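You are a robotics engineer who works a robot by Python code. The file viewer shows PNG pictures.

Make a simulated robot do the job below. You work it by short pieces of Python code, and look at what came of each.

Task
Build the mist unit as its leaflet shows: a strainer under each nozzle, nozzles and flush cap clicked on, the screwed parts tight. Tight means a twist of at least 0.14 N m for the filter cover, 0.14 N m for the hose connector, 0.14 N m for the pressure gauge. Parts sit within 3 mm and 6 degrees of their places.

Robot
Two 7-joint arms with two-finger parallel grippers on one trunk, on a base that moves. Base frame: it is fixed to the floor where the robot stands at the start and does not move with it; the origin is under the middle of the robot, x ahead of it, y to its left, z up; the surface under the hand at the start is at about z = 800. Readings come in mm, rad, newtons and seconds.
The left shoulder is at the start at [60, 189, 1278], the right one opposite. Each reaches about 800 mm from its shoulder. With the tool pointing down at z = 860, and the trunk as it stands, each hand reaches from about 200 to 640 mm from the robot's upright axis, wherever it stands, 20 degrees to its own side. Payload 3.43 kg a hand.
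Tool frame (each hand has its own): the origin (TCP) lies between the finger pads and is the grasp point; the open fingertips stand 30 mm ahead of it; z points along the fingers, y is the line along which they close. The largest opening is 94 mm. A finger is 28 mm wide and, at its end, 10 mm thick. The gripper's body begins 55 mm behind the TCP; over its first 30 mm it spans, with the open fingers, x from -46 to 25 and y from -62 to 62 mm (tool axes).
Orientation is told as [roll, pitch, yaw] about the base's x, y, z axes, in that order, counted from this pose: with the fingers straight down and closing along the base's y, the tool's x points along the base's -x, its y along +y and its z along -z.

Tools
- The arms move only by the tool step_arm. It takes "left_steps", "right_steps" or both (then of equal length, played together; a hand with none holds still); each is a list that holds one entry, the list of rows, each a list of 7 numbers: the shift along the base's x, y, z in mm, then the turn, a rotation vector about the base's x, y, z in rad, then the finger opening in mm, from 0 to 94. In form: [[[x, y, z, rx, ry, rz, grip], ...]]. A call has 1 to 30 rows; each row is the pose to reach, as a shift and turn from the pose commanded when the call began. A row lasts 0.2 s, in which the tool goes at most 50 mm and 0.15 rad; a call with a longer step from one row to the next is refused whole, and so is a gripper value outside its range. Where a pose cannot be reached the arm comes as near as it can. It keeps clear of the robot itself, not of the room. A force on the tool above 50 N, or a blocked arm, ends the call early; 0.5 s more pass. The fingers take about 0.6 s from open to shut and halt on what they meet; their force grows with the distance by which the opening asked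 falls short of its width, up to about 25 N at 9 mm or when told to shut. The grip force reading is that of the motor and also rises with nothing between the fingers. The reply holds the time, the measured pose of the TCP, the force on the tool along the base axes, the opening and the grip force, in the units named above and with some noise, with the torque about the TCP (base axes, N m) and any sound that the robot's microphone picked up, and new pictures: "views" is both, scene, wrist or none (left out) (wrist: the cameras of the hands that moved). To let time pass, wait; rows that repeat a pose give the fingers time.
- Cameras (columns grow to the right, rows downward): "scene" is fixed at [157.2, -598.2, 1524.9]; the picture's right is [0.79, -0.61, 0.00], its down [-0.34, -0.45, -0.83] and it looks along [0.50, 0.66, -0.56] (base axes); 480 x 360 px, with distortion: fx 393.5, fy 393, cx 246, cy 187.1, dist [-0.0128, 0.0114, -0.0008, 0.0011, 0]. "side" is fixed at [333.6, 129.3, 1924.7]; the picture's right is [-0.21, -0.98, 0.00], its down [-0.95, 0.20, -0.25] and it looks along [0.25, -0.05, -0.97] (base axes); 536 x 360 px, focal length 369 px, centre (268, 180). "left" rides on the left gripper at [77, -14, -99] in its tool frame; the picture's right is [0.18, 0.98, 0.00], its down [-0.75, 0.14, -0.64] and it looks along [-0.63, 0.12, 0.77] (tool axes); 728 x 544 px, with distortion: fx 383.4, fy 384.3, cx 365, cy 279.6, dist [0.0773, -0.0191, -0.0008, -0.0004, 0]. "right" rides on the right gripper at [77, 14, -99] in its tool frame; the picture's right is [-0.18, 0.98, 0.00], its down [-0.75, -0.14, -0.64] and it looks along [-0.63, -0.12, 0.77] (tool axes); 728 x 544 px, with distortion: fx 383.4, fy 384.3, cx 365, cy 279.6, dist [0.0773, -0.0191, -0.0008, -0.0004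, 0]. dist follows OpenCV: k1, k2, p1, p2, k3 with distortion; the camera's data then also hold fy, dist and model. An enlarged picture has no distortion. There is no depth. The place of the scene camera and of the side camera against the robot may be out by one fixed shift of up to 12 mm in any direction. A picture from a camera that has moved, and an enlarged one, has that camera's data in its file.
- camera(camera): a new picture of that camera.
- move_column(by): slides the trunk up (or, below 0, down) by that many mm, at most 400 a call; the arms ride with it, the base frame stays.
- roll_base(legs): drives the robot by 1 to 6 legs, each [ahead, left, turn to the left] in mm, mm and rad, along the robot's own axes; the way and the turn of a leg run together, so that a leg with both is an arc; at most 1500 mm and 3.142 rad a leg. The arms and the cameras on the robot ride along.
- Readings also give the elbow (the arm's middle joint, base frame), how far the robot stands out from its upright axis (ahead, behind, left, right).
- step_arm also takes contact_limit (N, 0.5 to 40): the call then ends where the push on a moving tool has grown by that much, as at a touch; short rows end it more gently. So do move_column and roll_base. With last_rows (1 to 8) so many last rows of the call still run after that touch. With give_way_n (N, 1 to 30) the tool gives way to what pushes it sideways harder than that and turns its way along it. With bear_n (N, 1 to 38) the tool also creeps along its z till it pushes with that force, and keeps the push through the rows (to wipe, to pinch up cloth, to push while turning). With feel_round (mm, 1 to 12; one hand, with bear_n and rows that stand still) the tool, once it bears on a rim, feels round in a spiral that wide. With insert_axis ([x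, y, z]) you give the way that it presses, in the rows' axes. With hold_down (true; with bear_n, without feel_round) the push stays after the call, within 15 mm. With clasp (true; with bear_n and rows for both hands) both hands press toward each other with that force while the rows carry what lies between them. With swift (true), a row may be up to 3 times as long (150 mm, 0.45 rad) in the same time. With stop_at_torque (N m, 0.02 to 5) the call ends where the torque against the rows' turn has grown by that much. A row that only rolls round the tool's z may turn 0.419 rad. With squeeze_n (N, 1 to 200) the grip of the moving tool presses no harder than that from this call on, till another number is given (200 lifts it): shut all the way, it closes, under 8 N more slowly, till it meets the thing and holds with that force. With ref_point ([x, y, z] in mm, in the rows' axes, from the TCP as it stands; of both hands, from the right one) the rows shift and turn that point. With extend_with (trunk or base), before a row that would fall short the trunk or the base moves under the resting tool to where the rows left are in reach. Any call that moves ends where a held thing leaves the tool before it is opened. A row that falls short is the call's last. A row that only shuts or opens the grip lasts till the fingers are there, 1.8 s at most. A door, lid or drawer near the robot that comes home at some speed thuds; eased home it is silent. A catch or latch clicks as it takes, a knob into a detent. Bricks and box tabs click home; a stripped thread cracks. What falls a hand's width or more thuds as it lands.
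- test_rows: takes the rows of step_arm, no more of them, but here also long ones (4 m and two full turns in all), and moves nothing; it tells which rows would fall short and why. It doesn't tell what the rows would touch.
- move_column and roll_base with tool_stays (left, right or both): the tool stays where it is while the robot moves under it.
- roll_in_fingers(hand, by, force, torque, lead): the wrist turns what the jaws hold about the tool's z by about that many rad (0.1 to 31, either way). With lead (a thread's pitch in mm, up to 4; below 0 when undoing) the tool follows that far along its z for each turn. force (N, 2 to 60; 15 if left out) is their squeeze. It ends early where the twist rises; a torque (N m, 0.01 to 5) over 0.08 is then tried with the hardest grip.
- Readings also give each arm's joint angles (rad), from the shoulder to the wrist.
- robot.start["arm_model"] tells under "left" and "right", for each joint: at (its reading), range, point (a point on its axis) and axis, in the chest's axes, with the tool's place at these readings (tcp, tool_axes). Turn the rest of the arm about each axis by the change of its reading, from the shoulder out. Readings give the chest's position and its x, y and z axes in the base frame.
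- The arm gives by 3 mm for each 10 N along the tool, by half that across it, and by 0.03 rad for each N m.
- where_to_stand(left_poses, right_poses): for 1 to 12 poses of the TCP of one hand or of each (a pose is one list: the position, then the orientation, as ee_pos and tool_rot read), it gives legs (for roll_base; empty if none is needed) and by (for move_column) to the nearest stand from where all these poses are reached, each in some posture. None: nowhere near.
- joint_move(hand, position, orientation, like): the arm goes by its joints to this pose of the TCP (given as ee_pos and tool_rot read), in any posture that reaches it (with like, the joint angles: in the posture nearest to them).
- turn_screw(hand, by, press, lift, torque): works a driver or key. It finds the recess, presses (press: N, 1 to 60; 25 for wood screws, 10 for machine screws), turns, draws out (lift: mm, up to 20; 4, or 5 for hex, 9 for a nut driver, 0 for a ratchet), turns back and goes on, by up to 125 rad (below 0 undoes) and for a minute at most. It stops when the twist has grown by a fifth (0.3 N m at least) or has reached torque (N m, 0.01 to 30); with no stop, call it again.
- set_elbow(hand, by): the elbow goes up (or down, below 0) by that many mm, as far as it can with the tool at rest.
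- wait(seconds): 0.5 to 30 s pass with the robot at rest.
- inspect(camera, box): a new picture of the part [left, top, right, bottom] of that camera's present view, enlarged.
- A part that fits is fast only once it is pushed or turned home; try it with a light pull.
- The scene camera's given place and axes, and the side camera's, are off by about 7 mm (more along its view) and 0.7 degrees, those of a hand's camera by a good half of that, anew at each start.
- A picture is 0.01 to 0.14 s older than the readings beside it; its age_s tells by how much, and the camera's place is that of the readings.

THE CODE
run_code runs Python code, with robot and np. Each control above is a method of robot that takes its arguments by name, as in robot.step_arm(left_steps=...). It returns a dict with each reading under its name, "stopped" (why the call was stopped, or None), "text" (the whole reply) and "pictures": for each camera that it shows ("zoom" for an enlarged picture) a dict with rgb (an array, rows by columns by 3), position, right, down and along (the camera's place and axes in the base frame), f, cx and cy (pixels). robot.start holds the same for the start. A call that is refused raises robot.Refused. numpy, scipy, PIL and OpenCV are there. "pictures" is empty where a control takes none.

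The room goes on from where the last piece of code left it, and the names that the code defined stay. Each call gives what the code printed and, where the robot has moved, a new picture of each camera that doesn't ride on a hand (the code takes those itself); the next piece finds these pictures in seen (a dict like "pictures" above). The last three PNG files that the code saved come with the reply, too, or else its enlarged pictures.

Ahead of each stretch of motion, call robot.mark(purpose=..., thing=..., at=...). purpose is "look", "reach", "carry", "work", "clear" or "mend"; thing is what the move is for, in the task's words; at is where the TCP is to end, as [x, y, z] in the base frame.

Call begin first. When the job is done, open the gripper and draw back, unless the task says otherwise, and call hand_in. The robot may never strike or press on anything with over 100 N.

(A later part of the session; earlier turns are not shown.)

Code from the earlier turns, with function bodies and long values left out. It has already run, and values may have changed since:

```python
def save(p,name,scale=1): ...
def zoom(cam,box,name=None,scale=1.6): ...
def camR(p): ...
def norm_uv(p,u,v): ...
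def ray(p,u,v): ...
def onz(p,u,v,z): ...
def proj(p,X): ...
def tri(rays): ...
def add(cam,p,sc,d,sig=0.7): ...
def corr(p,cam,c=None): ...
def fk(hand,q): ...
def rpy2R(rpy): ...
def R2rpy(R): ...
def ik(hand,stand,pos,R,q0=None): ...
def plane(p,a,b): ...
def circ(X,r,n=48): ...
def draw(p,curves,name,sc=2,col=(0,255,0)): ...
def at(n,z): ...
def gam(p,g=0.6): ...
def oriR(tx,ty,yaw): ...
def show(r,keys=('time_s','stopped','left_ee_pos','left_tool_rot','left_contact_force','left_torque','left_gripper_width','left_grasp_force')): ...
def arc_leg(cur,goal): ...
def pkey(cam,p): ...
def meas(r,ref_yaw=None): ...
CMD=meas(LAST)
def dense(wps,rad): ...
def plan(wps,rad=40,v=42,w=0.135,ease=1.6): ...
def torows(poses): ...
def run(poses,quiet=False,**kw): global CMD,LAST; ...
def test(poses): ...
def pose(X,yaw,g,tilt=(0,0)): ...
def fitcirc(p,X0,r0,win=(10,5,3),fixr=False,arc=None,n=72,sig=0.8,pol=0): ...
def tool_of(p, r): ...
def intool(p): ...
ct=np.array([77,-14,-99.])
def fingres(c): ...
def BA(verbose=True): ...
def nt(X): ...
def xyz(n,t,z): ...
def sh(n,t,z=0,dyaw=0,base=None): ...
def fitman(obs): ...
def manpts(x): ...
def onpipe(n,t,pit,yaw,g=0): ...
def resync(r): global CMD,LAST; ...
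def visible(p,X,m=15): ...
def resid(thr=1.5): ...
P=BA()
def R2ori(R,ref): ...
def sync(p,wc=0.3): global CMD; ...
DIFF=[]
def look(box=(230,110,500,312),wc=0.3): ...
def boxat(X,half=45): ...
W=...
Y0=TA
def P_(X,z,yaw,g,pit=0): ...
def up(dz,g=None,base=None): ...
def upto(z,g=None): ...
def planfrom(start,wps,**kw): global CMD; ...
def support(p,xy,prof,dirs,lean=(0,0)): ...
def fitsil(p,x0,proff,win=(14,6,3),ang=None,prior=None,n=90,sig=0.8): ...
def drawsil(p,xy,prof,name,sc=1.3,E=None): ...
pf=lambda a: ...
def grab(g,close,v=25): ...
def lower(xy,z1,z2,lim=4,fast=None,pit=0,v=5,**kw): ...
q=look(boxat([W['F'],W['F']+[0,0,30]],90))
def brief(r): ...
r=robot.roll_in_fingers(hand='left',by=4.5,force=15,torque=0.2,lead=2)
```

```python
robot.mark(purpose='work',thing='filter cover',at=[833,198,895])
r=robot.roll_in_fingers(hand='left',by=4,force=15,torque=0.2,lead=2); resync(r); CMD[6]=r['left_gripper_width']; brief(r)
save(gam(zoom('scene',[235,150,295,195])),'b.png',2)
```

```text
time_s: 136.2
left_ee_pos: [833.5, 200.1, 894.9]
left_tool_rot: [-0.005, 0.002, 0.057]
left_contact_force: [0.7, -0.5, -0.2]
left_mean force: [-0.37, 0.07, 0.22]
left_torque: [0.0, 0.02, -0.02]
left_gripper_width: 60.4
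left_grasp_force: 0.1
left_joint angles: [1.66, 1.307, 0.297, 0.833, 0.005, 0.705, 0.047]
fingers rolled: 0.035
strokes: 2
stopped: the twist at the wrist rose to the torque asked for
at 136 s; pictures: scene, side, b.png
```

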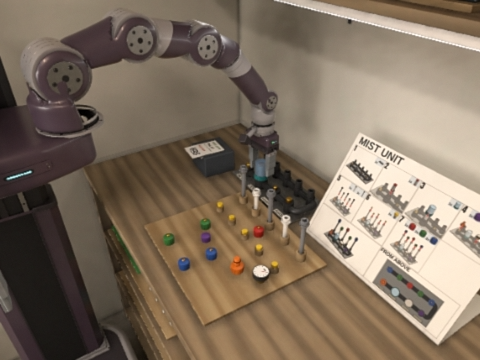

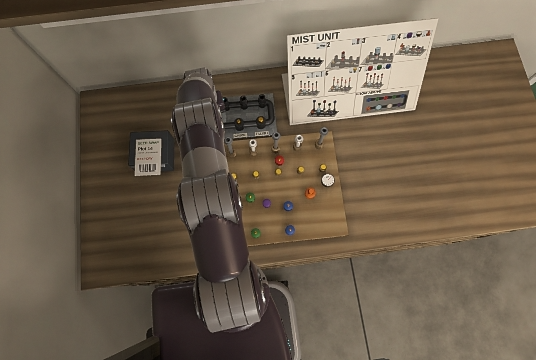

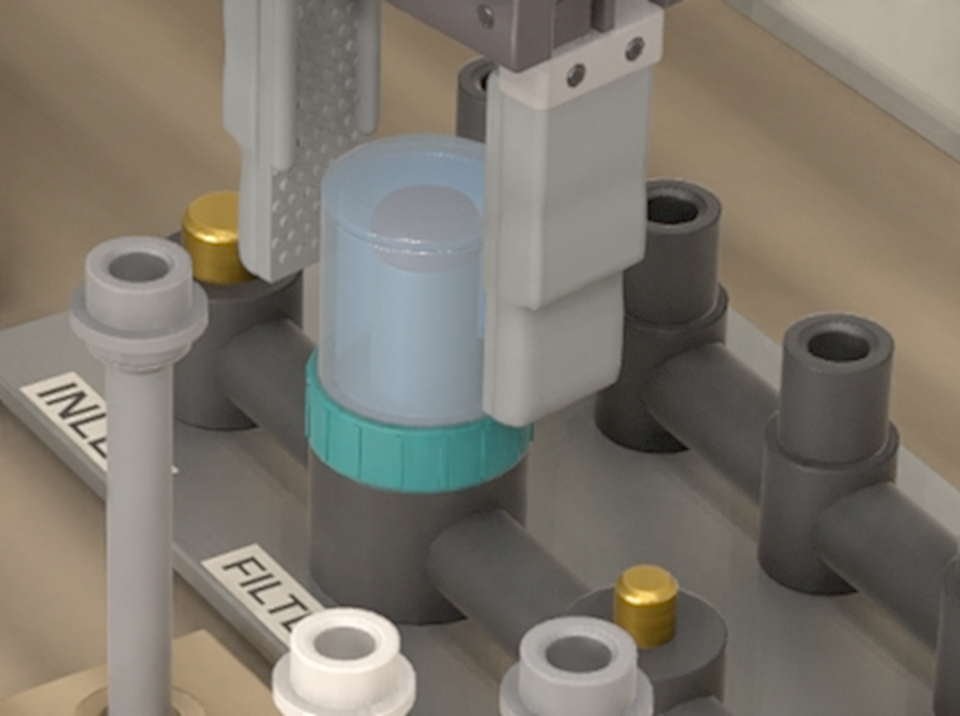

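```python
def goto_board(X,z,g,pit=0,zc=984,g0=None,yaw=None,pre=None):
    """from the manifold: up, over the risers, down to a stop above X"""
    yaw=Y0 if yaw is None else yaw
    st=CMD.copy() if pre is None else pre[-1]
    a_=st.copy(); a_[2]=max(zc,st[2]+5); a_[3:5]=st[3:5]
    s0=nt(st[:3]); s1=nt(X); f=np.clip((s0[0]-650)/(s0[0]-s1[0]),0.2,0.8)
    mid=P_(st[:3]*(1-f)+np.array(X)*f,zc,st[5]*(1-f)+yaw*f,g,pit*f+np.linalg.norm(st[3:5])*(1-f))
    ps=planfrom(st,[a_,mid,P_(X,min(z+35,zc),yaw,g,pit),P_(X,z,yaw,g,pit)],rad=[30,50,30])
    return ps if pre is None else np.vstack([pre,ps])
robot.mark(purpose='reach',thing='flush cap',at=[*P['purple'][:2].round(),838])
ps=goto_board(P['purple'],872,34); print([nt(p[:3]).round().tolist()+[round(p[6])] for p in ps])
r=run(ps)
c=P['purple']; q=look(boxat(c-[0,0,8],50))
pf=lambda a:[(a[0],804.3),(a[0],a[1])]
x,sh_,E=fitsil(q,[c[0],c[1],12,819],pf,win=(20,8,3),prior=[1,0.5]); print(x,sh_,c,CMD)
drawsil(q,x,pf(x[2:]),'a.png')
```

```text
[[814.0, 269.0, 908.0, 60], [814.0, 269.0, 946.0, 60], [801.0, 263.0, 981.0, 58], [764.0, 244.0, 984.0, 52], [728.0, 226.0, 984.0, 46], [691.0, 208.0, 984.0, 41], [655.0, 190.0, 978.0, 36], [621.0, 173.0, 963.0, 34], [590.0, 157.0, 941.0, 34], [559.0, 142.0, 918.0, 34], [544.0, 134.0, 885.0, 34], [543.0, 134.0, 872.0, 34]]
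t=139.6 n=12 stop=None pos=[552.7  86.9 871.1] ori=[-0.0, -0.001, -0.083] err=[ 0.15 -1.19 -0.9 ] F=[0.5, -0.8, 0.4] T=[0.0, 0.0, 0.01] w=33.7 g=0.1 ["left joints allow a turn about the tool's z of: [6.109, -5.411]"]
[553.31  87.28  12.49 820.29] 0.9888888888888889 [552.55  88.09 819.72] [552.41  87.17 871.47  -0.    -0.    -0.08  34.  ]
at 140 s; pictures: scene, side, a.png
```

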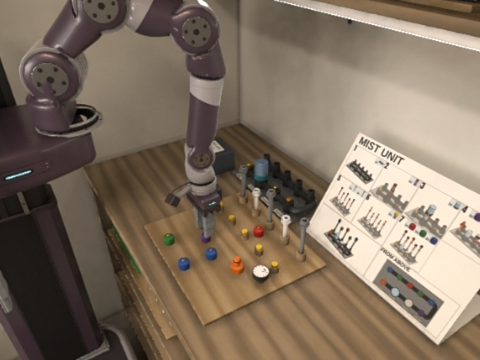

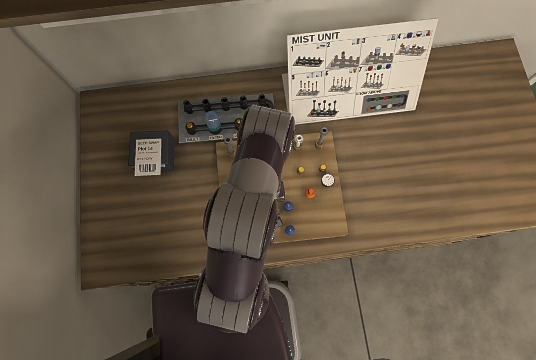

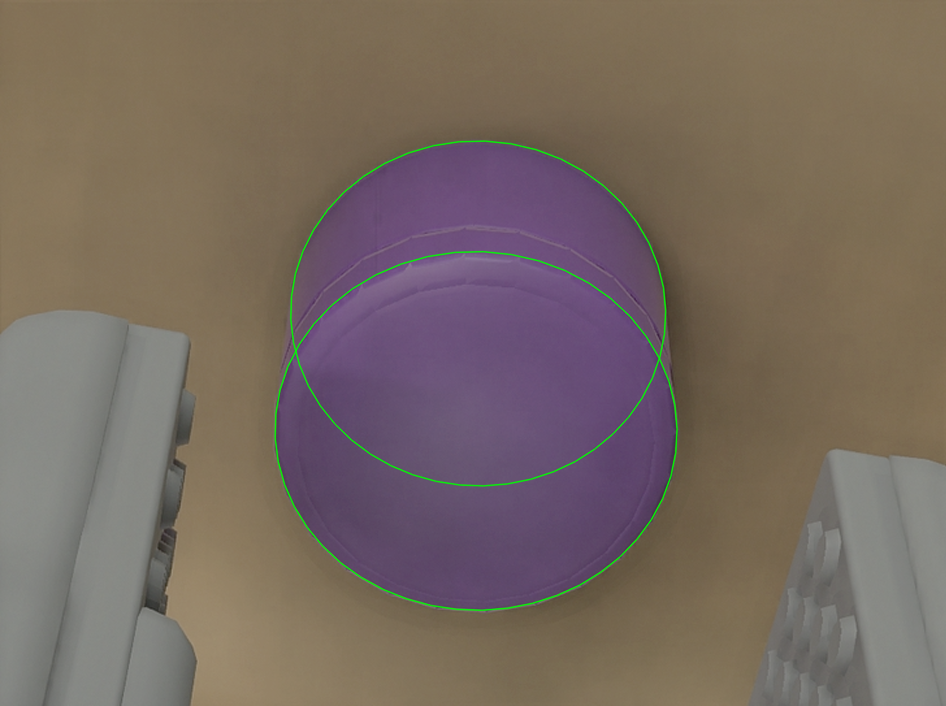

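```python
def goto_unit(X,z,zc,pit=0,yaw=None,rad=(90,35)):
    yaw=Y0 if yaw is None else yaw
    a_=upto(zc); b_=P_(X,max(zc,z+2),yaw,CMD[6],pit)
    ra=min(rad[0],max(20,(690-nt(CMD[:3])[0])*1.0))
    return plan([a_,b_,P_(X,z,yaw,CMD[6],pit)],rad=[ra,rad[1]])
r=grab(P_(x[:2],839,Y0,34),0)
qg=look(boxat([[x[0],x[1],812]],50),wc=0.2); HOLD=CMD.copy()
xg,sh_,E=fitsil(qg,x,pf,win=(10,5,3),ang=[(220,330),(60,130)],prior=[0.02,0.1]); print(xg,sh_,CMD)
OFF=np.array([xg[0],xg[1],804.3])-CMD[:3]; print('bottom rel TCP',OFF)
drawsil(qg,xg,pf(xg[2:]),'a.png',1.0)
if 21<r['left_gripper_width']<27:
    robot.mark(purpose='carry',thing='flush cap',at=[*W['U'][:2].round(),869])
    ps=goto_unit(W['U'],900,978); print([nt(p[:3]).round().tolist() for p in ps])
    r=run(ps)
    q=look(boxat(W['U'],55))
    X,rr,sh_=fitcirc(q,[W['U'][0],W['U'][1],835],16,win=(10,5,3),arc=(np.radians(70),np.radians(280))); print(X,rr,sh_,W['U'],CMD)
    draw(gam(q),[circ(X,rr),circ([X[0],X[1],835],8),circ([X[0],X[1],846],8),circ(CMD[:3]+OFF,12.5)],'b.png',sc=1.3)
```

```text
t=141.0 n=5 stop=None pos=[552.4  87.5 838.9] ori=[0.002, 0.001, -0.085] err=[-0.91  0.22 -0.1 ] F=[0.4, 0.3, 0.6] T=[0.03, 0.02, 0.01] w=24.1 g=24.9 ['left_mean force: [-0.05, -0.23, 0.04]', "left joints allow a turn about the tool's z of: [3.316, -2.618]"]
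[553.03  87.74  12.49 820.14] 1.0 [552.79  87.7  838.82   0.     0.    -0.09   0.  ]
bottom rel TCP [  0.23   0.04 -34.52]
[[544.0, 134.0, 852.0], [544.0, 134.0, 890.0], [551.0, 133.0, 931.0], [575.0, 132.0, 963.0], [614.0, 129.0, 977.0], [655.0, 127.0, 978.0], [696.0, 124.0, 978.0], [737.0, 122.0, 978.0], [779.0, 119.0, 978.0], [806.0, 118.0, 952.0], [807.0, 118.0, 913.0], [807.0, 118.0, 900.0]]
t=144.2 n=12 stop=None pos=[813.3  49.8 900.2] ori=[0.002, 0.001, -0.085] err=[-0.41  0.06  0.2 ] F=[0.7, 0.0, -0.3] T=[0.0, 0.02, 0.01] w=24.1 g=24.9 ["left joints allow a turn about the tool's z of: [3.142, -2.793]"]
[814.69  49.44 835.  ] 15.686465833322442 0.6388888888888888 [813.71  49.74 846.73] [813.57  50.   899.81   0.     0.    -0.08   0.  ]
at 144 s; pictures: scene, side, a.png, b.png
```

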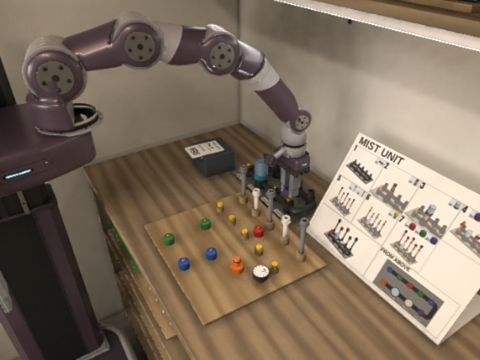

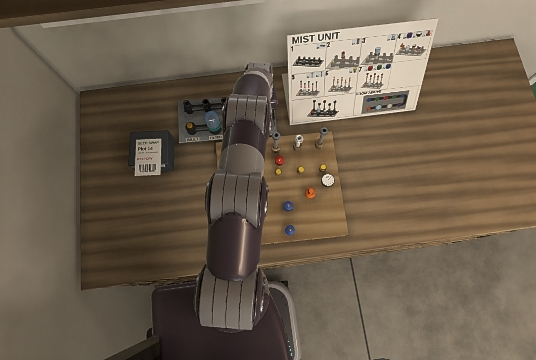

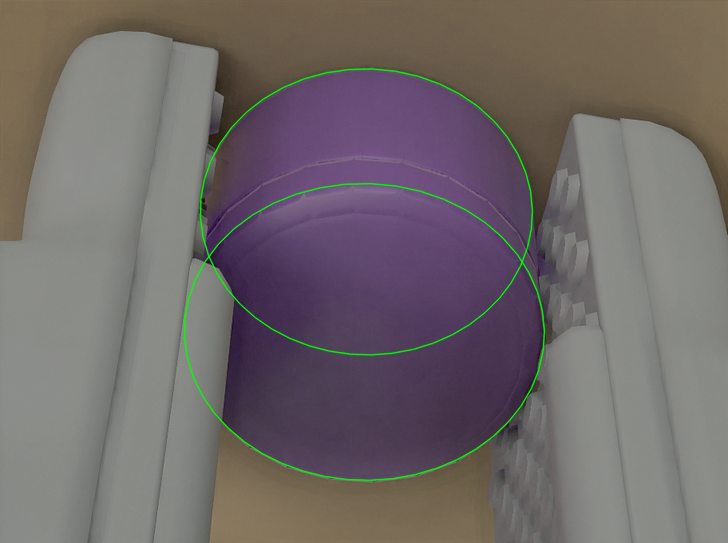

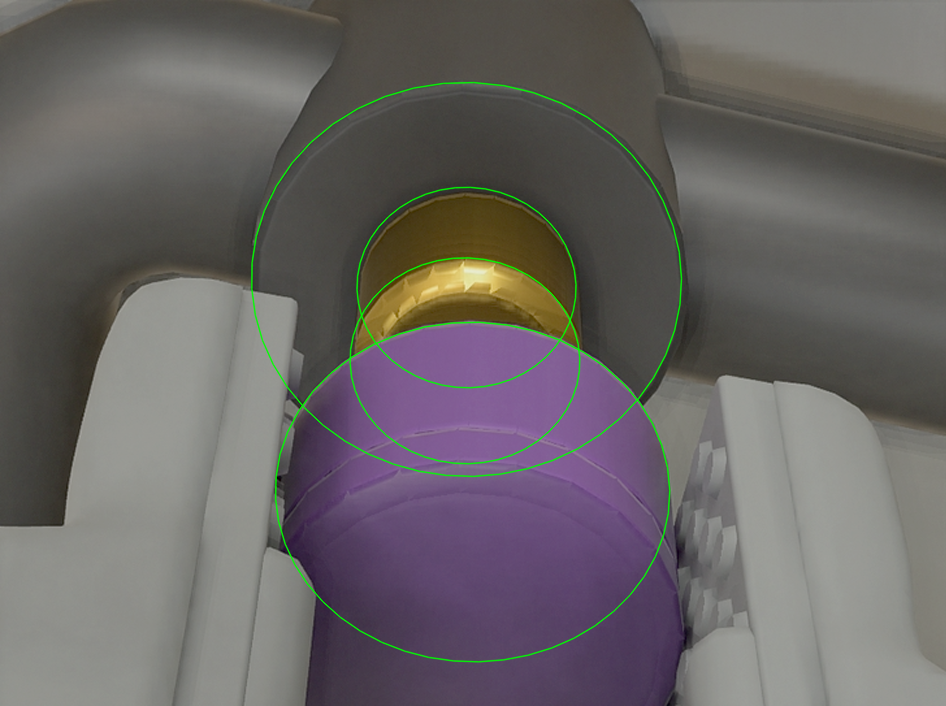

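```python
def line(xy,zs,pit=None):
    out=[]
    for z in zs:
        p=CMD.copy(); p[:2]=xy; p[2]=z; out.append(p)
    return out
robot.mark(purpose='work',thing='flush cap',at=[814,50,870])
xy=[814.2,49.55]
r=run(line(xy,[896,891,886,882,879,876.5,874,872,870,868,866]),contact_limit=5)
z1=r['left_ee_pos'][2]
r=run([CMD.copy()]*4,bear_n=16)
save(gam(look(boxat(W['U'],65))),'a.png',1.0)
save(gam(zoom('scene',[268,175,316,211])),'b.png',2)
```

```text
t=146.3 n=11 stop=stopped in row 8 (left hand): the force on the tool changed by as much as was asked; the commanded pose now lies on the row's line, as far along as the tool got pos=[815.4  50.1 879.5] ori=[0.002, 0.001, -0.085] err=[ 1.2   0.55 13.5 ] F=[0.2, 2.2, -0.8] T=[0.04, 0.02, -0.03] w=24.1 g=24.6 ["left joints allow a turn about the tool's z of: [3.142, -2.793]", "stopped in row 8 (left hand): the force on the tool changed by as much as was asked; the commanded pose now lies on the row's line, as far along as the tool got"]
t=147.4 n=4 stop=None pos=[814.4  48.3 870.1] ori=[0.002, -0.001, -0.083] err=[-1.  -1.8 -9.4] F=[-2.1, 3.5, 12.1] T=[0.02, 0.08, 0.0] w=24.1 g=25.2 ['left_mean force: [-0.6, 2.7, 7.11]', "left joints allow a turn about the tool's z of: [3.142, -2.793]", 'heard: snap']
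at 147 s; pictures: scene, side, a.png, b.png
```

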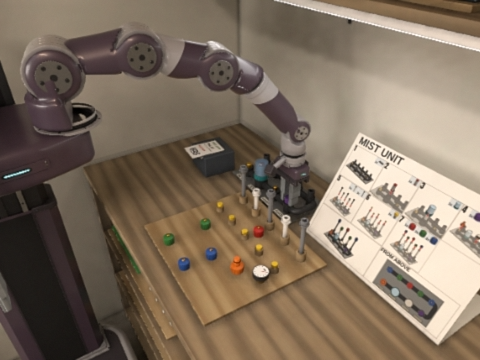

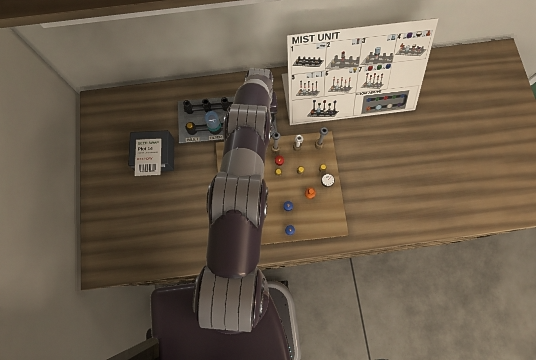

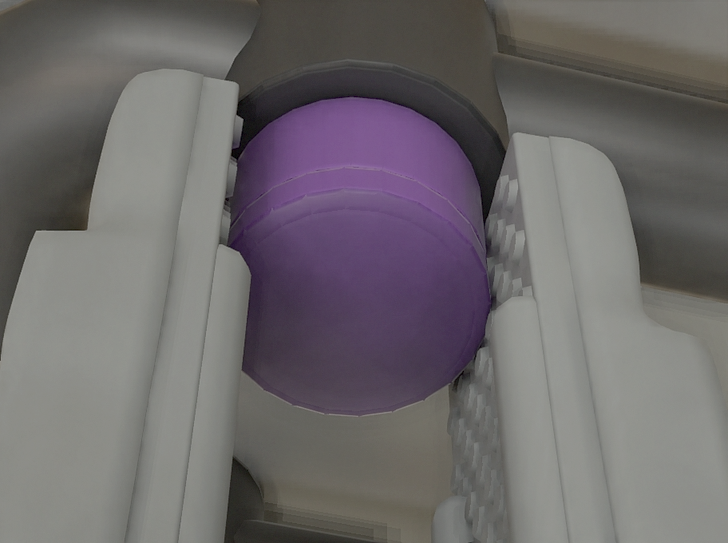

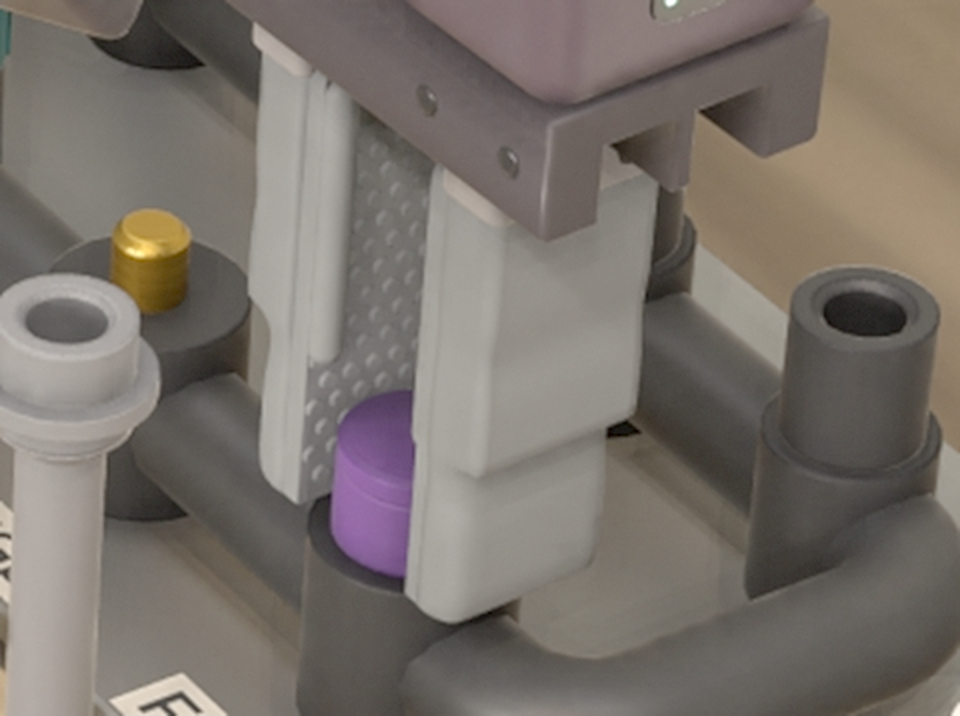

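```python
robot.mark(purpose='work',thing='flush cap',at=[814,50,872])
r=run([up(1.5),up(3),up(3),up(3)])
```

```text
t=148.3 n=4 stop=None pos=[814.4  48.3 870.1] ori=[0.002, -0.001, -0.082] err=[ 0.03 -0.86 -3.49] F=[-0.5, 2.2, 9.5] T=[0.03, 0.04, 0.03] w=24.1 g=24.9 ['left_mean force: [-0.47, 2.12, 9.93]', "left joints allow a turn about the tool's z of: [3.142, -2.793]"]
at 148 s; pictures: scene, side
```

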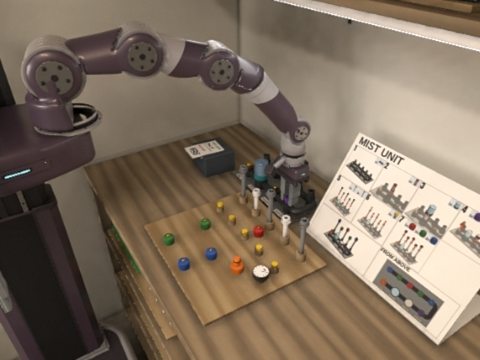

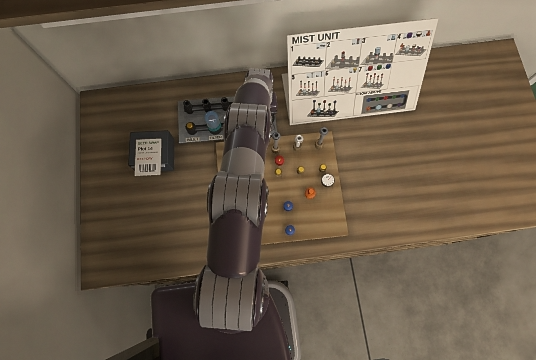

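```python
r=run([up(2.5),up(5),up(7),up(7),up(7)])
```

```text
t=149.4 n=5 stop=None pos=[814.4  48.3 870.1] ori=[0.002, 0.001, -0.082] err=[  0.03  -0.86 -10.49] F=[2.7, 3.0, -6.1] T=[0.03, -0.04, 0.05] w=24.1 g=24.4 ['left_mean force: [2.5, 2.95, -6.28]', "left joints allow a turn about the tool's z of: [3.142, -2.793]"]
at 149 s; pictures: scene, side
```

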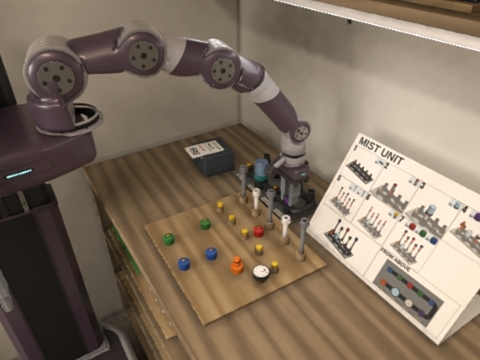

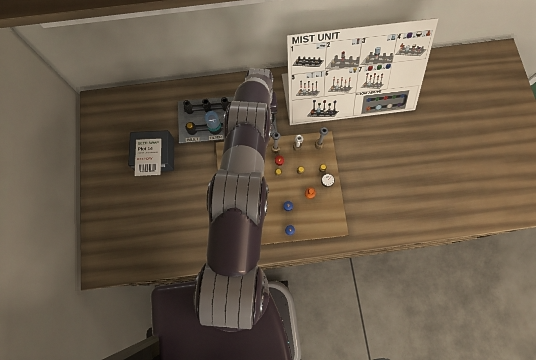

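```python
CMD[:3]=[814.0,48.2,872.8]
robot.mark(purpose='clear',thing='flush cap',at=[814,49,930])
o=up(-2,36)
ps=goto_board(P['gauge'],888,52,pre=np.array([o,up(1,36)])); print([nt(p[:3]).round().tolist()+[round(p[6])] for p in ps])
robot.mark(purpose='reach',thing='pressure gauge',at=[*P['gauge'][:2].round(),852])
r=run(ps)
c=P['gauge']; q=look(boxat(c-[0,0,10],70))
X,rr,sh_=fitcirc(q,c,18,win=(16,6,3),pol=-1); print(X,rr,sh_,c,CMD)
draw(gam(q),[circ(X,rr),circ(X,20),circ(X-[0,0,14],20),circ([X[0],X[1],804.3],9)],'a.png',sc=1.3)
pc=corr(zoom('scene',[240,255,284,288]),'scene');draw(gam(pc),[circ(c,18),circ(c,20),circ(c-[0,0,14],20),circ([c[0],c[1],804.3],9)],'b.png')
pc=corr(zoom('scene',[268,175,316,211]),'scene');draw(gam(pc),[circ([*W['U'][:2],835.6+16],12.5)],'c.png')
```

```text
[[807.0, 116.0, 871.0, 36], [807.0, 116.0, 874.0, 36], [807.0, 116.0, 887.0, 36], [807.0, 116.0, 925.0, 36], [806.0, 115.0, 966.0, 36], [780.0, 95.0, 984.0, 39], [748.0, 69.0, 984.0, 42], [716.0, 44.0, 984.0, 45], [685.0, 18.0, 984.0, 48], [653.0, -7.0, 977.0, 51], [624.0, -30.0, 959.0, 52], [599.0, -51.0, 935.0, 52], [586.0, -61.0, 901.0, 52], [586.0, -61.0, 888.0, 52]]
t=152.7 n=14 stop=None pos=[ 577.5 -107.5  889.3] ori=[-0.0, -0.001, -0.086] err=[-1.14  2.49  1.3 ] F=[1.4, -0.8, -0.2] T=[0.0, 0.02, 0.02] w=51.0 g=0.0 ["left joints allow a turn about the tool's z of: [3.665, -2.094]"]
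[ 578.82 -110.36  835.29] 18.001320206109064 1.0 [ 578.64 -109.99  835.29] [ 578.58 -108.59  889.01    0.     -0.     -0.09   52.  ]
at 153 s; pictures: scene, side, a.png, b.png, c.png
```

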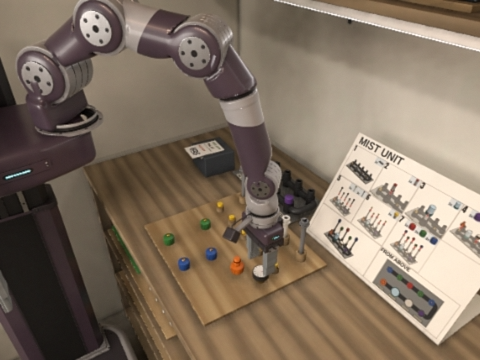

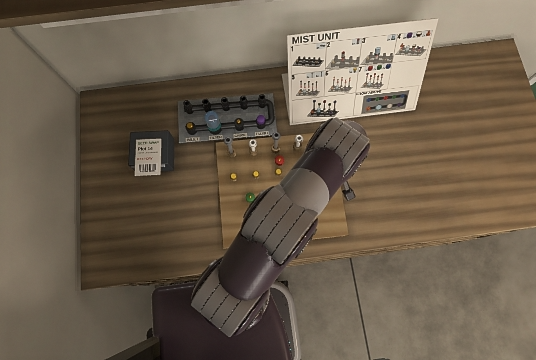

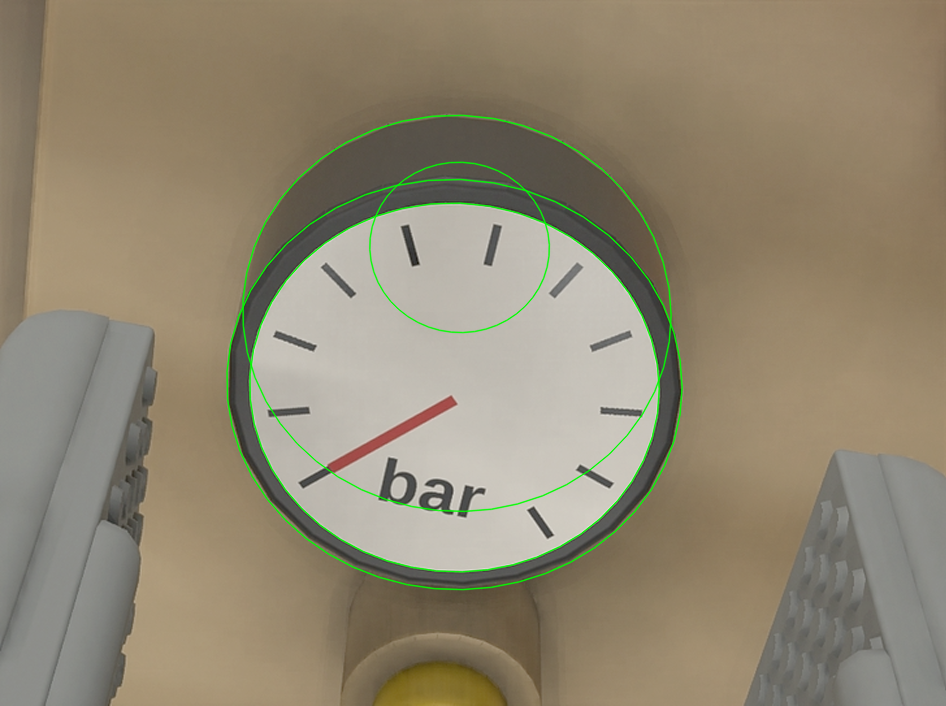

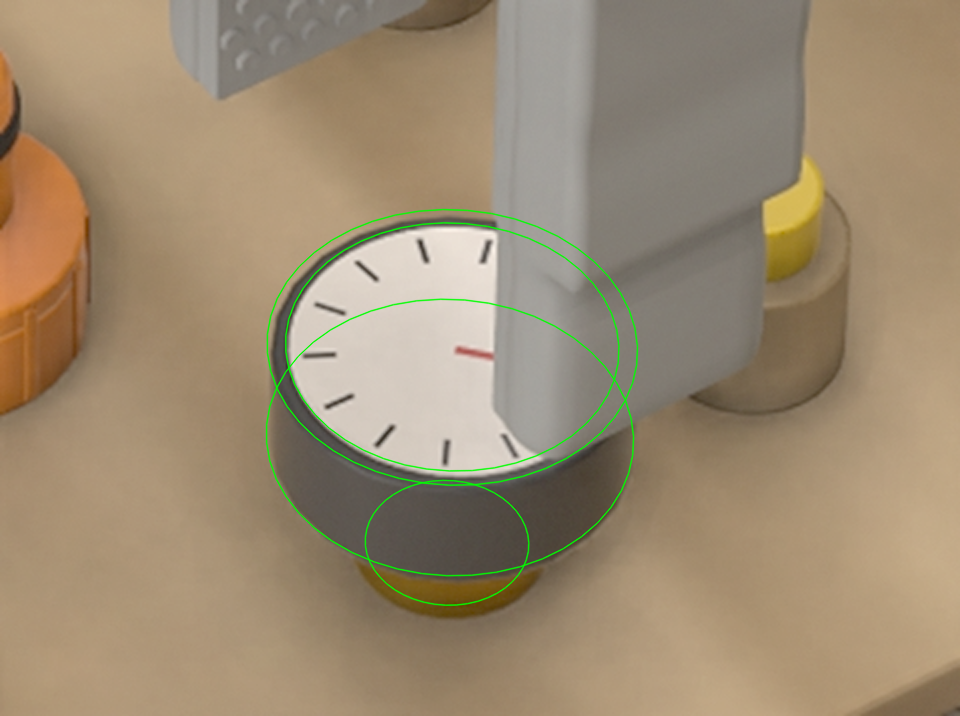

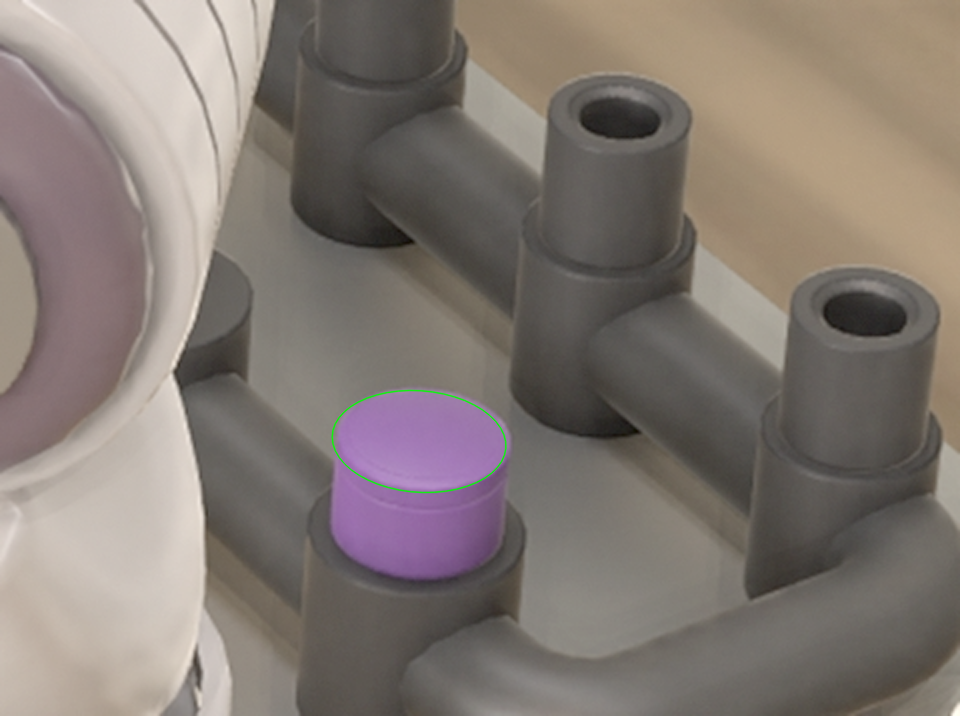

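```python
r=grab(P_(X[:2]+[0.2,0],851,Y0,52),0)
qg=look(boxat([[X[0],X[1],830]],75),wc=0.2); HOLD=CMD.copy()
Xg,rr,sh_=fitcirc(qg,X,18,win=(12,6,3),pol=-1,fixr=True); print(Xg,rr,sh_,CMD)
OFF=np.array([Xg[0],Xg[1],804.3])-CMD[:3]; print('bottom rel TCP',OFF)
draw(gam(qg),[circ(Xg,rr)],'a.png',sc=1.0)
if 37<r['left_gripper_width']<42:
    robot.mark(purpose='carry',thing='pressure gauge',at=[*W['G'][:2].round(),886])
    ps=goto_unit(W['G'],917,992,rad=(70,35)); print([nt(p[:3]).round().tolist() for p in ps])
    r=run(ps)
    q=look(boxat(W['G'],60))
    X,rr,sh_=fitcirc(q,[W['G'][0],W['G'][1],835.6],16,win=(10,5,3),arc=(np.radians(90),np.radians(260))); print(X,rr,sh_,W['G'],CMD)
    draw(gam(q),[circ(X,rr),circ([X[0],X[1],835.6],6),circ([X[0],X[1],846],6),circ(CMD[:3]+OFF+[0,0,17],20)],'b.png',sc=1.3)
```

```text
t=154.8 n=6 stop=None pos=[ 580.6 -112.7  851.1] ori=[0.005, 0.003, -0.086] err=[ 1.58 -2.34  0.1 ] F=[-0.6, 0.5, 1.3] T=[0.03, 0.02, 0.03] w=38.8 g=24.4 ['left_mean force: [-0.07, 0.09, 0.44]', "left joints allow a turn about the tool's z of: [3.665, -2.094]"]
[ 580.07 -111.87  835.29] 18 1.0 [ 579.91 -111.93  851.78    0.      0.     -0.09    0.  ]
bottom rel TCP [  0.16   0.06 -47.48]
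[[587.0, -63.0, 865.0], [587.0, -63.0, 903.0], [589.0, -62.0, 944.0], [602.0, -47.0, 978.0], [627.0, -18.0, 992.0], [654.0, 12.0, 992.0], [681.0, 43.0, 992.0], [708.0, 73.0, 992.0], [735.0, 104.0, 992.0], [763.0, 134.0, 992.0], [790.0, 165.0, 992.0], [809.0, 187.0, 968.0], [810.0, 187.0, 930.0], [810.0, 187.0, 917.0]]
t=158.0 n=14 stop=None pos=[821.4 122.1 916.9] ori=[-0.004, 0.0, -0.076] err=[-1.21  3.07 -0.1 ] F=[0.2, -0.5, -0.2] T=[-0.01, 0.01, -0.02] w=38.8 g=24.7 ["left joints allow a turn about the tool's z of: [2.967, -2.793]"]
[823.38 118.69 835.6 ] 16.026144205495648 0.8055555555555556 [822.61 119.03 847.17] [821.77 120.63 916.98  -0.    -0.    -0.08   0.  ]
at 158 s; pictures: scene, side, a.png, b.png
```

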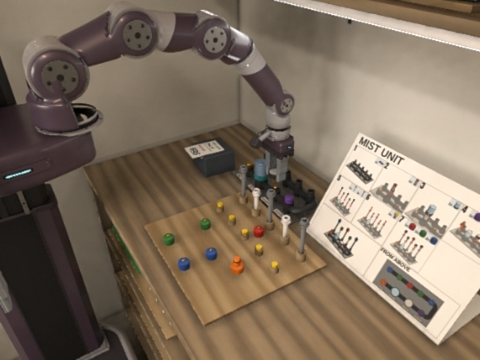

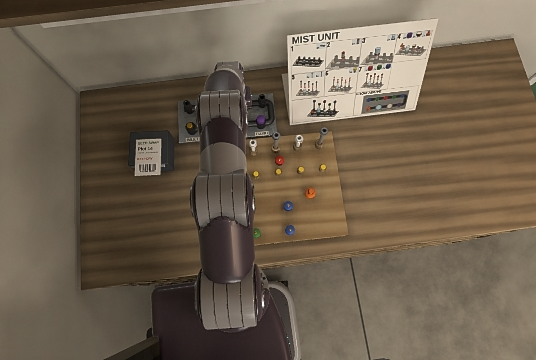

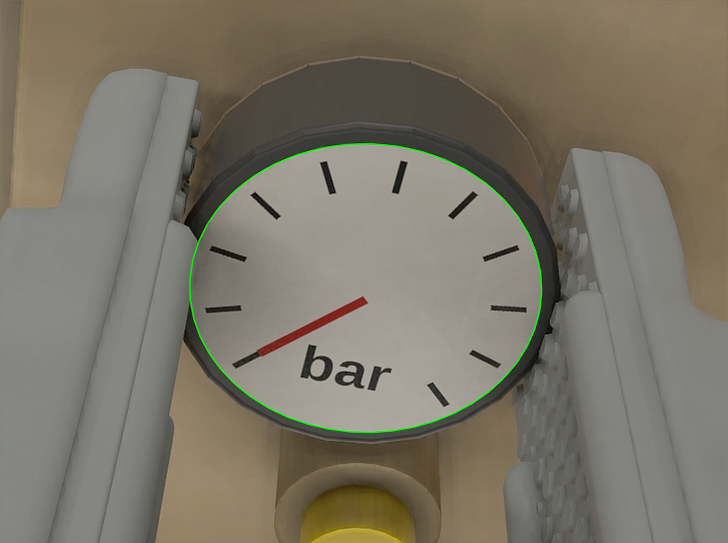

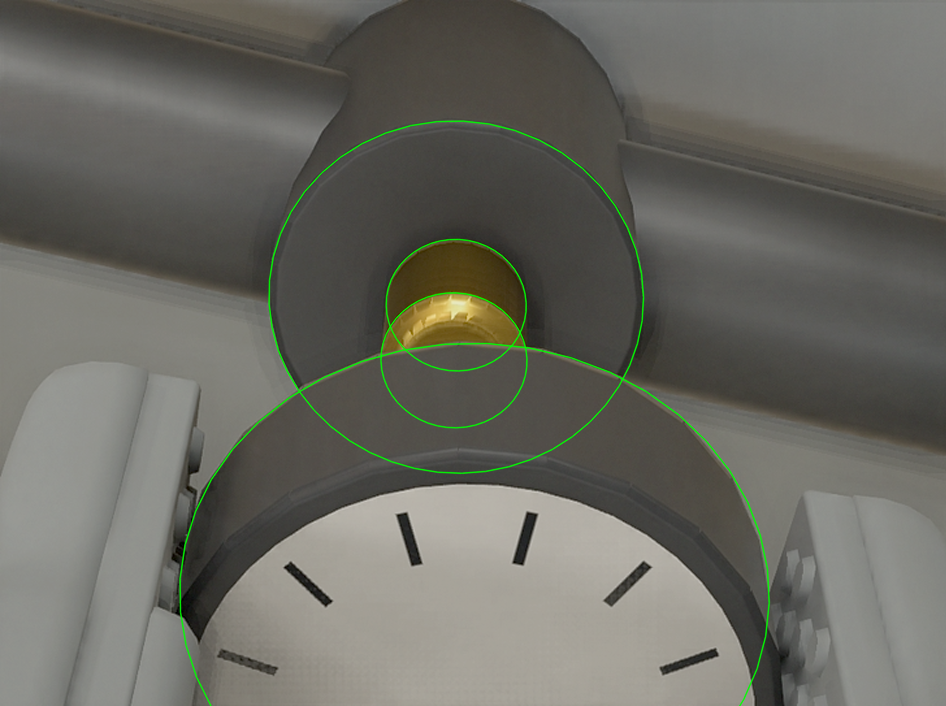

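```python
print('old raw',CMD[:3]); 
p=zoom('left',boxat(W['G'],60)); print('picture-implied tcp',np.array(p['position'])-oriR(*CMD[3:6])@ct,p['age_s'])
q2=look(boxat(W['G'],60))
X2,rr,sh_=fitcirc(q2,[W['G'][0],W['G'][1],835.6],16,win=(10,5,3),arc=(np.radians(90),np.radians(260))); print(X2,X,rr,sh_)
print(np.array(DIFF)*[1,1,1,1000,1000,1000])
```

```text
old raw [821.77 120.63 916.98]
picture-implied tcp [821.51 120.48 917.12] 0.097
[823.38 118.7  835.6 ] [823.38 118.69 835.6 ] 16.016175351687078 0.8194444444444444
[[-0.14  0.33 -0.59 -2.61  0.88 -0.53]
 [-0.66  0.45 -0.81  0.64  0.   -0.03]
 [-0.67 -2.26 -0.47  2.23  2.72 -1.48]
 [-0.65 -0.66  0.1  -1.25  1.4   0.01]
 [ 0.34 -1.07 -1.99 -0.18 -0.55 -1.97]
 [-0.37 -1.1  -0.17  0.64 -0.44  0.23]
 [-1.38  0.29 -1.12 -0.12 -0.35  0.71]
 [ 1.16  0.38 -0.59  0.83 -0.78 -0.61]
 [ 0.68 -0.3  -0.28 -0.57  1.47 -1.05]
 [-0.47  0.66  0.25 -2.46 -0.03 -0.78]
 [-0.38  0.65  0.95  0.43 -0.04  1.92]
 [ 0.29  2.44 -1.4  -1.49  0.12 -1.58]
 [-2.19 -0.79 -0.27  1.13  0.29 -1.6 ]
 [ 1.    0.68 -1.73 -2.76 -1.7  -1.59]
 [-0.13 -1.58 -0.14  0.97 -2.14 -0.16]]
at 158 s; pictures: 158_zoom.png, 159_zoom.png
```

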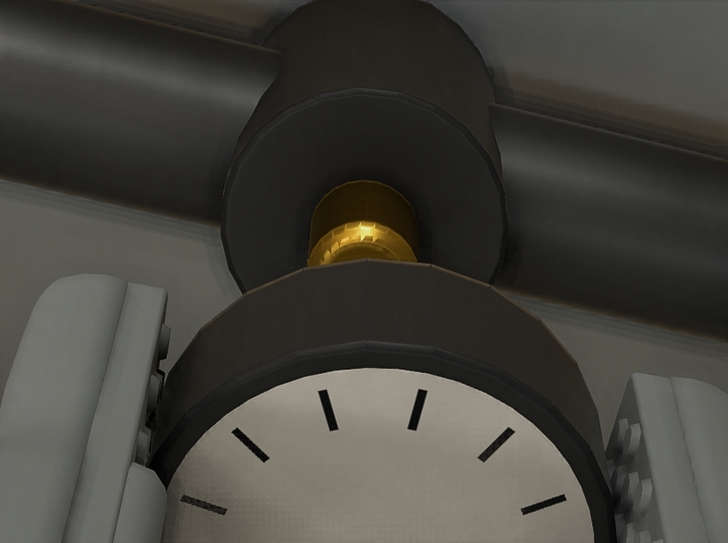

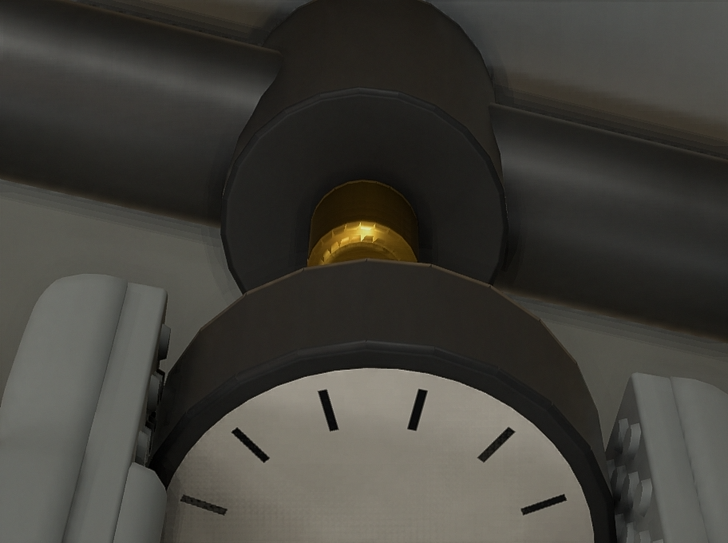

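```python
b=CMD.copy()
r=run(line([b[0]+1.3,b[1]-0.5],[913,908,904,902]))
q=look(boxat(W['G'],60),wc=0)
X,rr,sh_=fitcirc(q,[W['G'][0],W['G'][1],835.6],16,win=(10,5,3),arc=(np.radians(110),np.radians(245)),fixr=True); print(X,rr,sh_,'port-tool',X[:2]-CMD[:2],CMD)
draw(gam(q),[circ(X,rr),circ([X[0],X[1],835.6],6),circ(CMD[:3]+OFF+[0,0,17],20)],'b.png',sc=1.1)
```

```text
t=159.1 n=4 stop=None pos=[824.3 120.8 902.5] ori=[-0.004, 0.0, -0.078] err=[1.23 0.67 0.5 ] F=[0.7, 0.4, -0.5] T=[0.03, 0.02, -0.04] w=38.8 g=24.8 ["left joints allow a turn about the tool's z of: [2.967, -2.793]"]
[823.38 120.13 835.6 ] 16 0.9027777777777778 port-tool [-0.28 -0.3 ] [823.66 120.43 901.57  -0.    -0.    -0.08   0.  ]
at 159 s; pictures: scene, side, b.png
```

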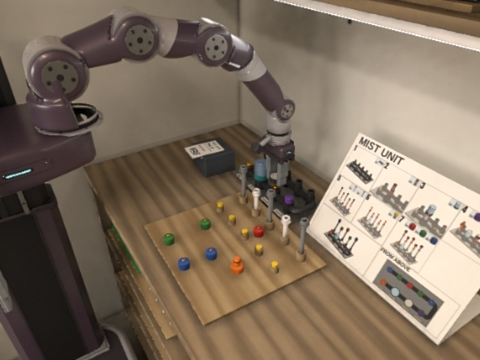

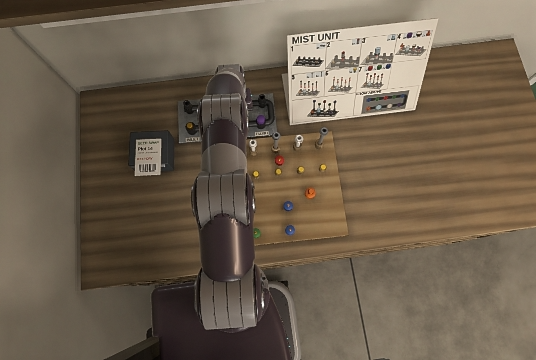

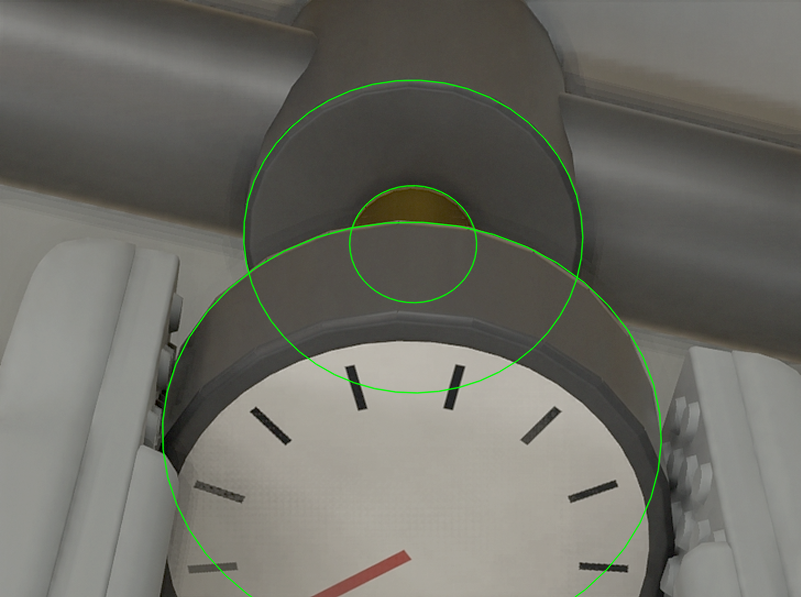

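```python
b=CMD.copy()
r=run(line([b[0]-0.4,b[1]-0.35],[899,896,894,892,890,888,886,884,882,880]),contact_limit=5)
save(gam(zoom('scene',[250,160,306,202])),'b.png',2)
print('gap to boss',CMD[2]+OFF[2]-835.6)
```

```text
t=161.0 n=10 stop=stopped in row 7 (left hand): the force on the tool changed by as much as was asked; the commanded pose now lies on the row's line, as far along as the tool got pos=[822.5 119.9 890.1] ori=[-0.005, -0.002, -0.078] err=[-0.76 -0.18 10.1 ] F=[0.9, -2.0, -0.9] T=[-0.04, -0.05, -0.01] w=38.8 g=25.1 ["left joints allow a turn about the tool's z of: [2.967, -2.793]", "stopped in row 7 (left hand): the force on the tool changed by as much as was asked; the commanded pose now lies on the row's line, as far along as the tool got"]
gap to boss 7.02372690745824
at 161 s; pictures: scene, side, b.png
```

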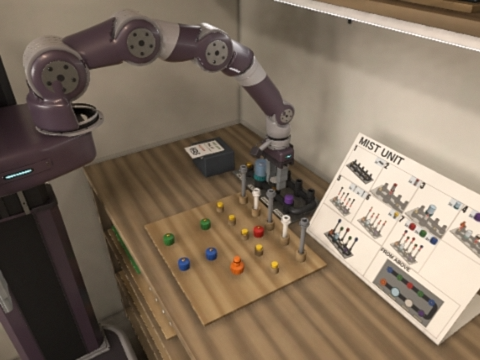

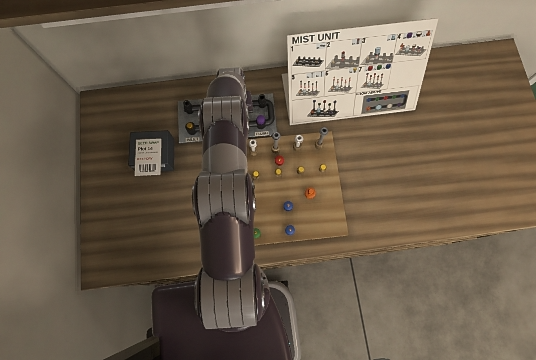

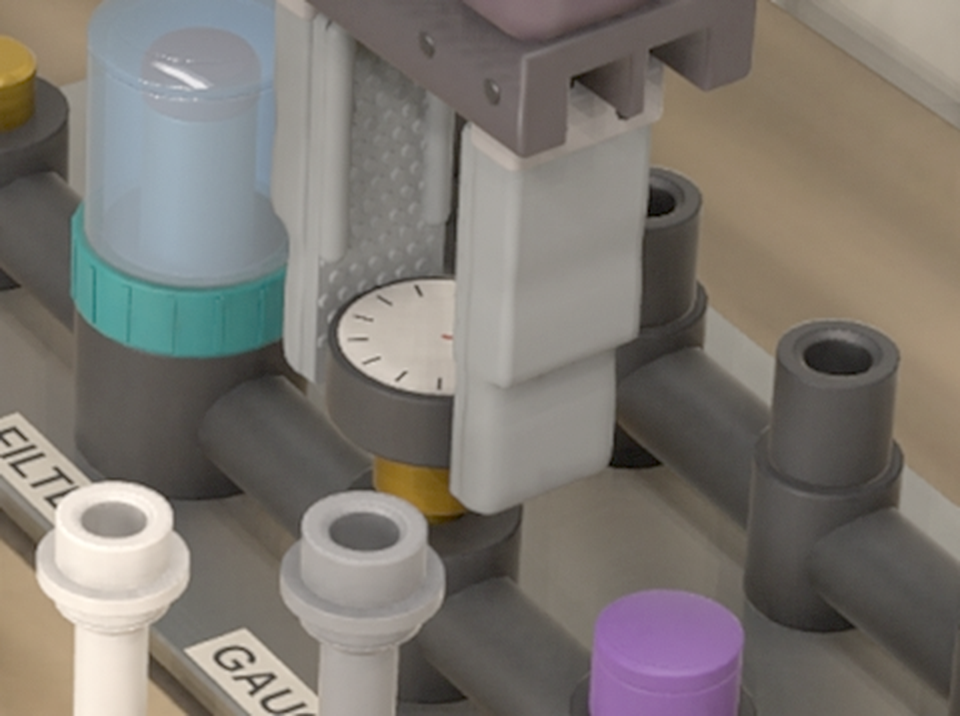

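```python
robot.mark(purpose='work',thing='pressure gauge',at=[823,119,884])
r=robot.roll_in_fingers(hand='left',by=24,force=15,torque=0.21,lead=2); resync(r); CMD[6]=r['left_gripper_width']; brief(r)
save(gam(zoom('scene',[250,160,306,202])),'b.png',2)
save(gam(robot.camera(camera='left')['pictures']['left']),'a.png',1.2)
```

```text
time_s: 220.5
left_ee_pos: [820.7, 119.0, 882.1]
left_tool_rot: [-0.005, -0.004, -2.708]
left_contact_force: [0.2, 0.5, -0.2]
left_mean force: [-0.13, 0.13, -0.23]
left_torque: [0.01, 0.0, -0.05]
left_gripper_width: 59.0
left_grasp_force: 0.1
left_joint angles: [1.499, 1.335, 0.312, 0.806, -0.003, 0.691, -2.552]
fingers rolled: 18.326
strokes: 7
at 221 s; pictures: scene, side, b.png, a.png
```

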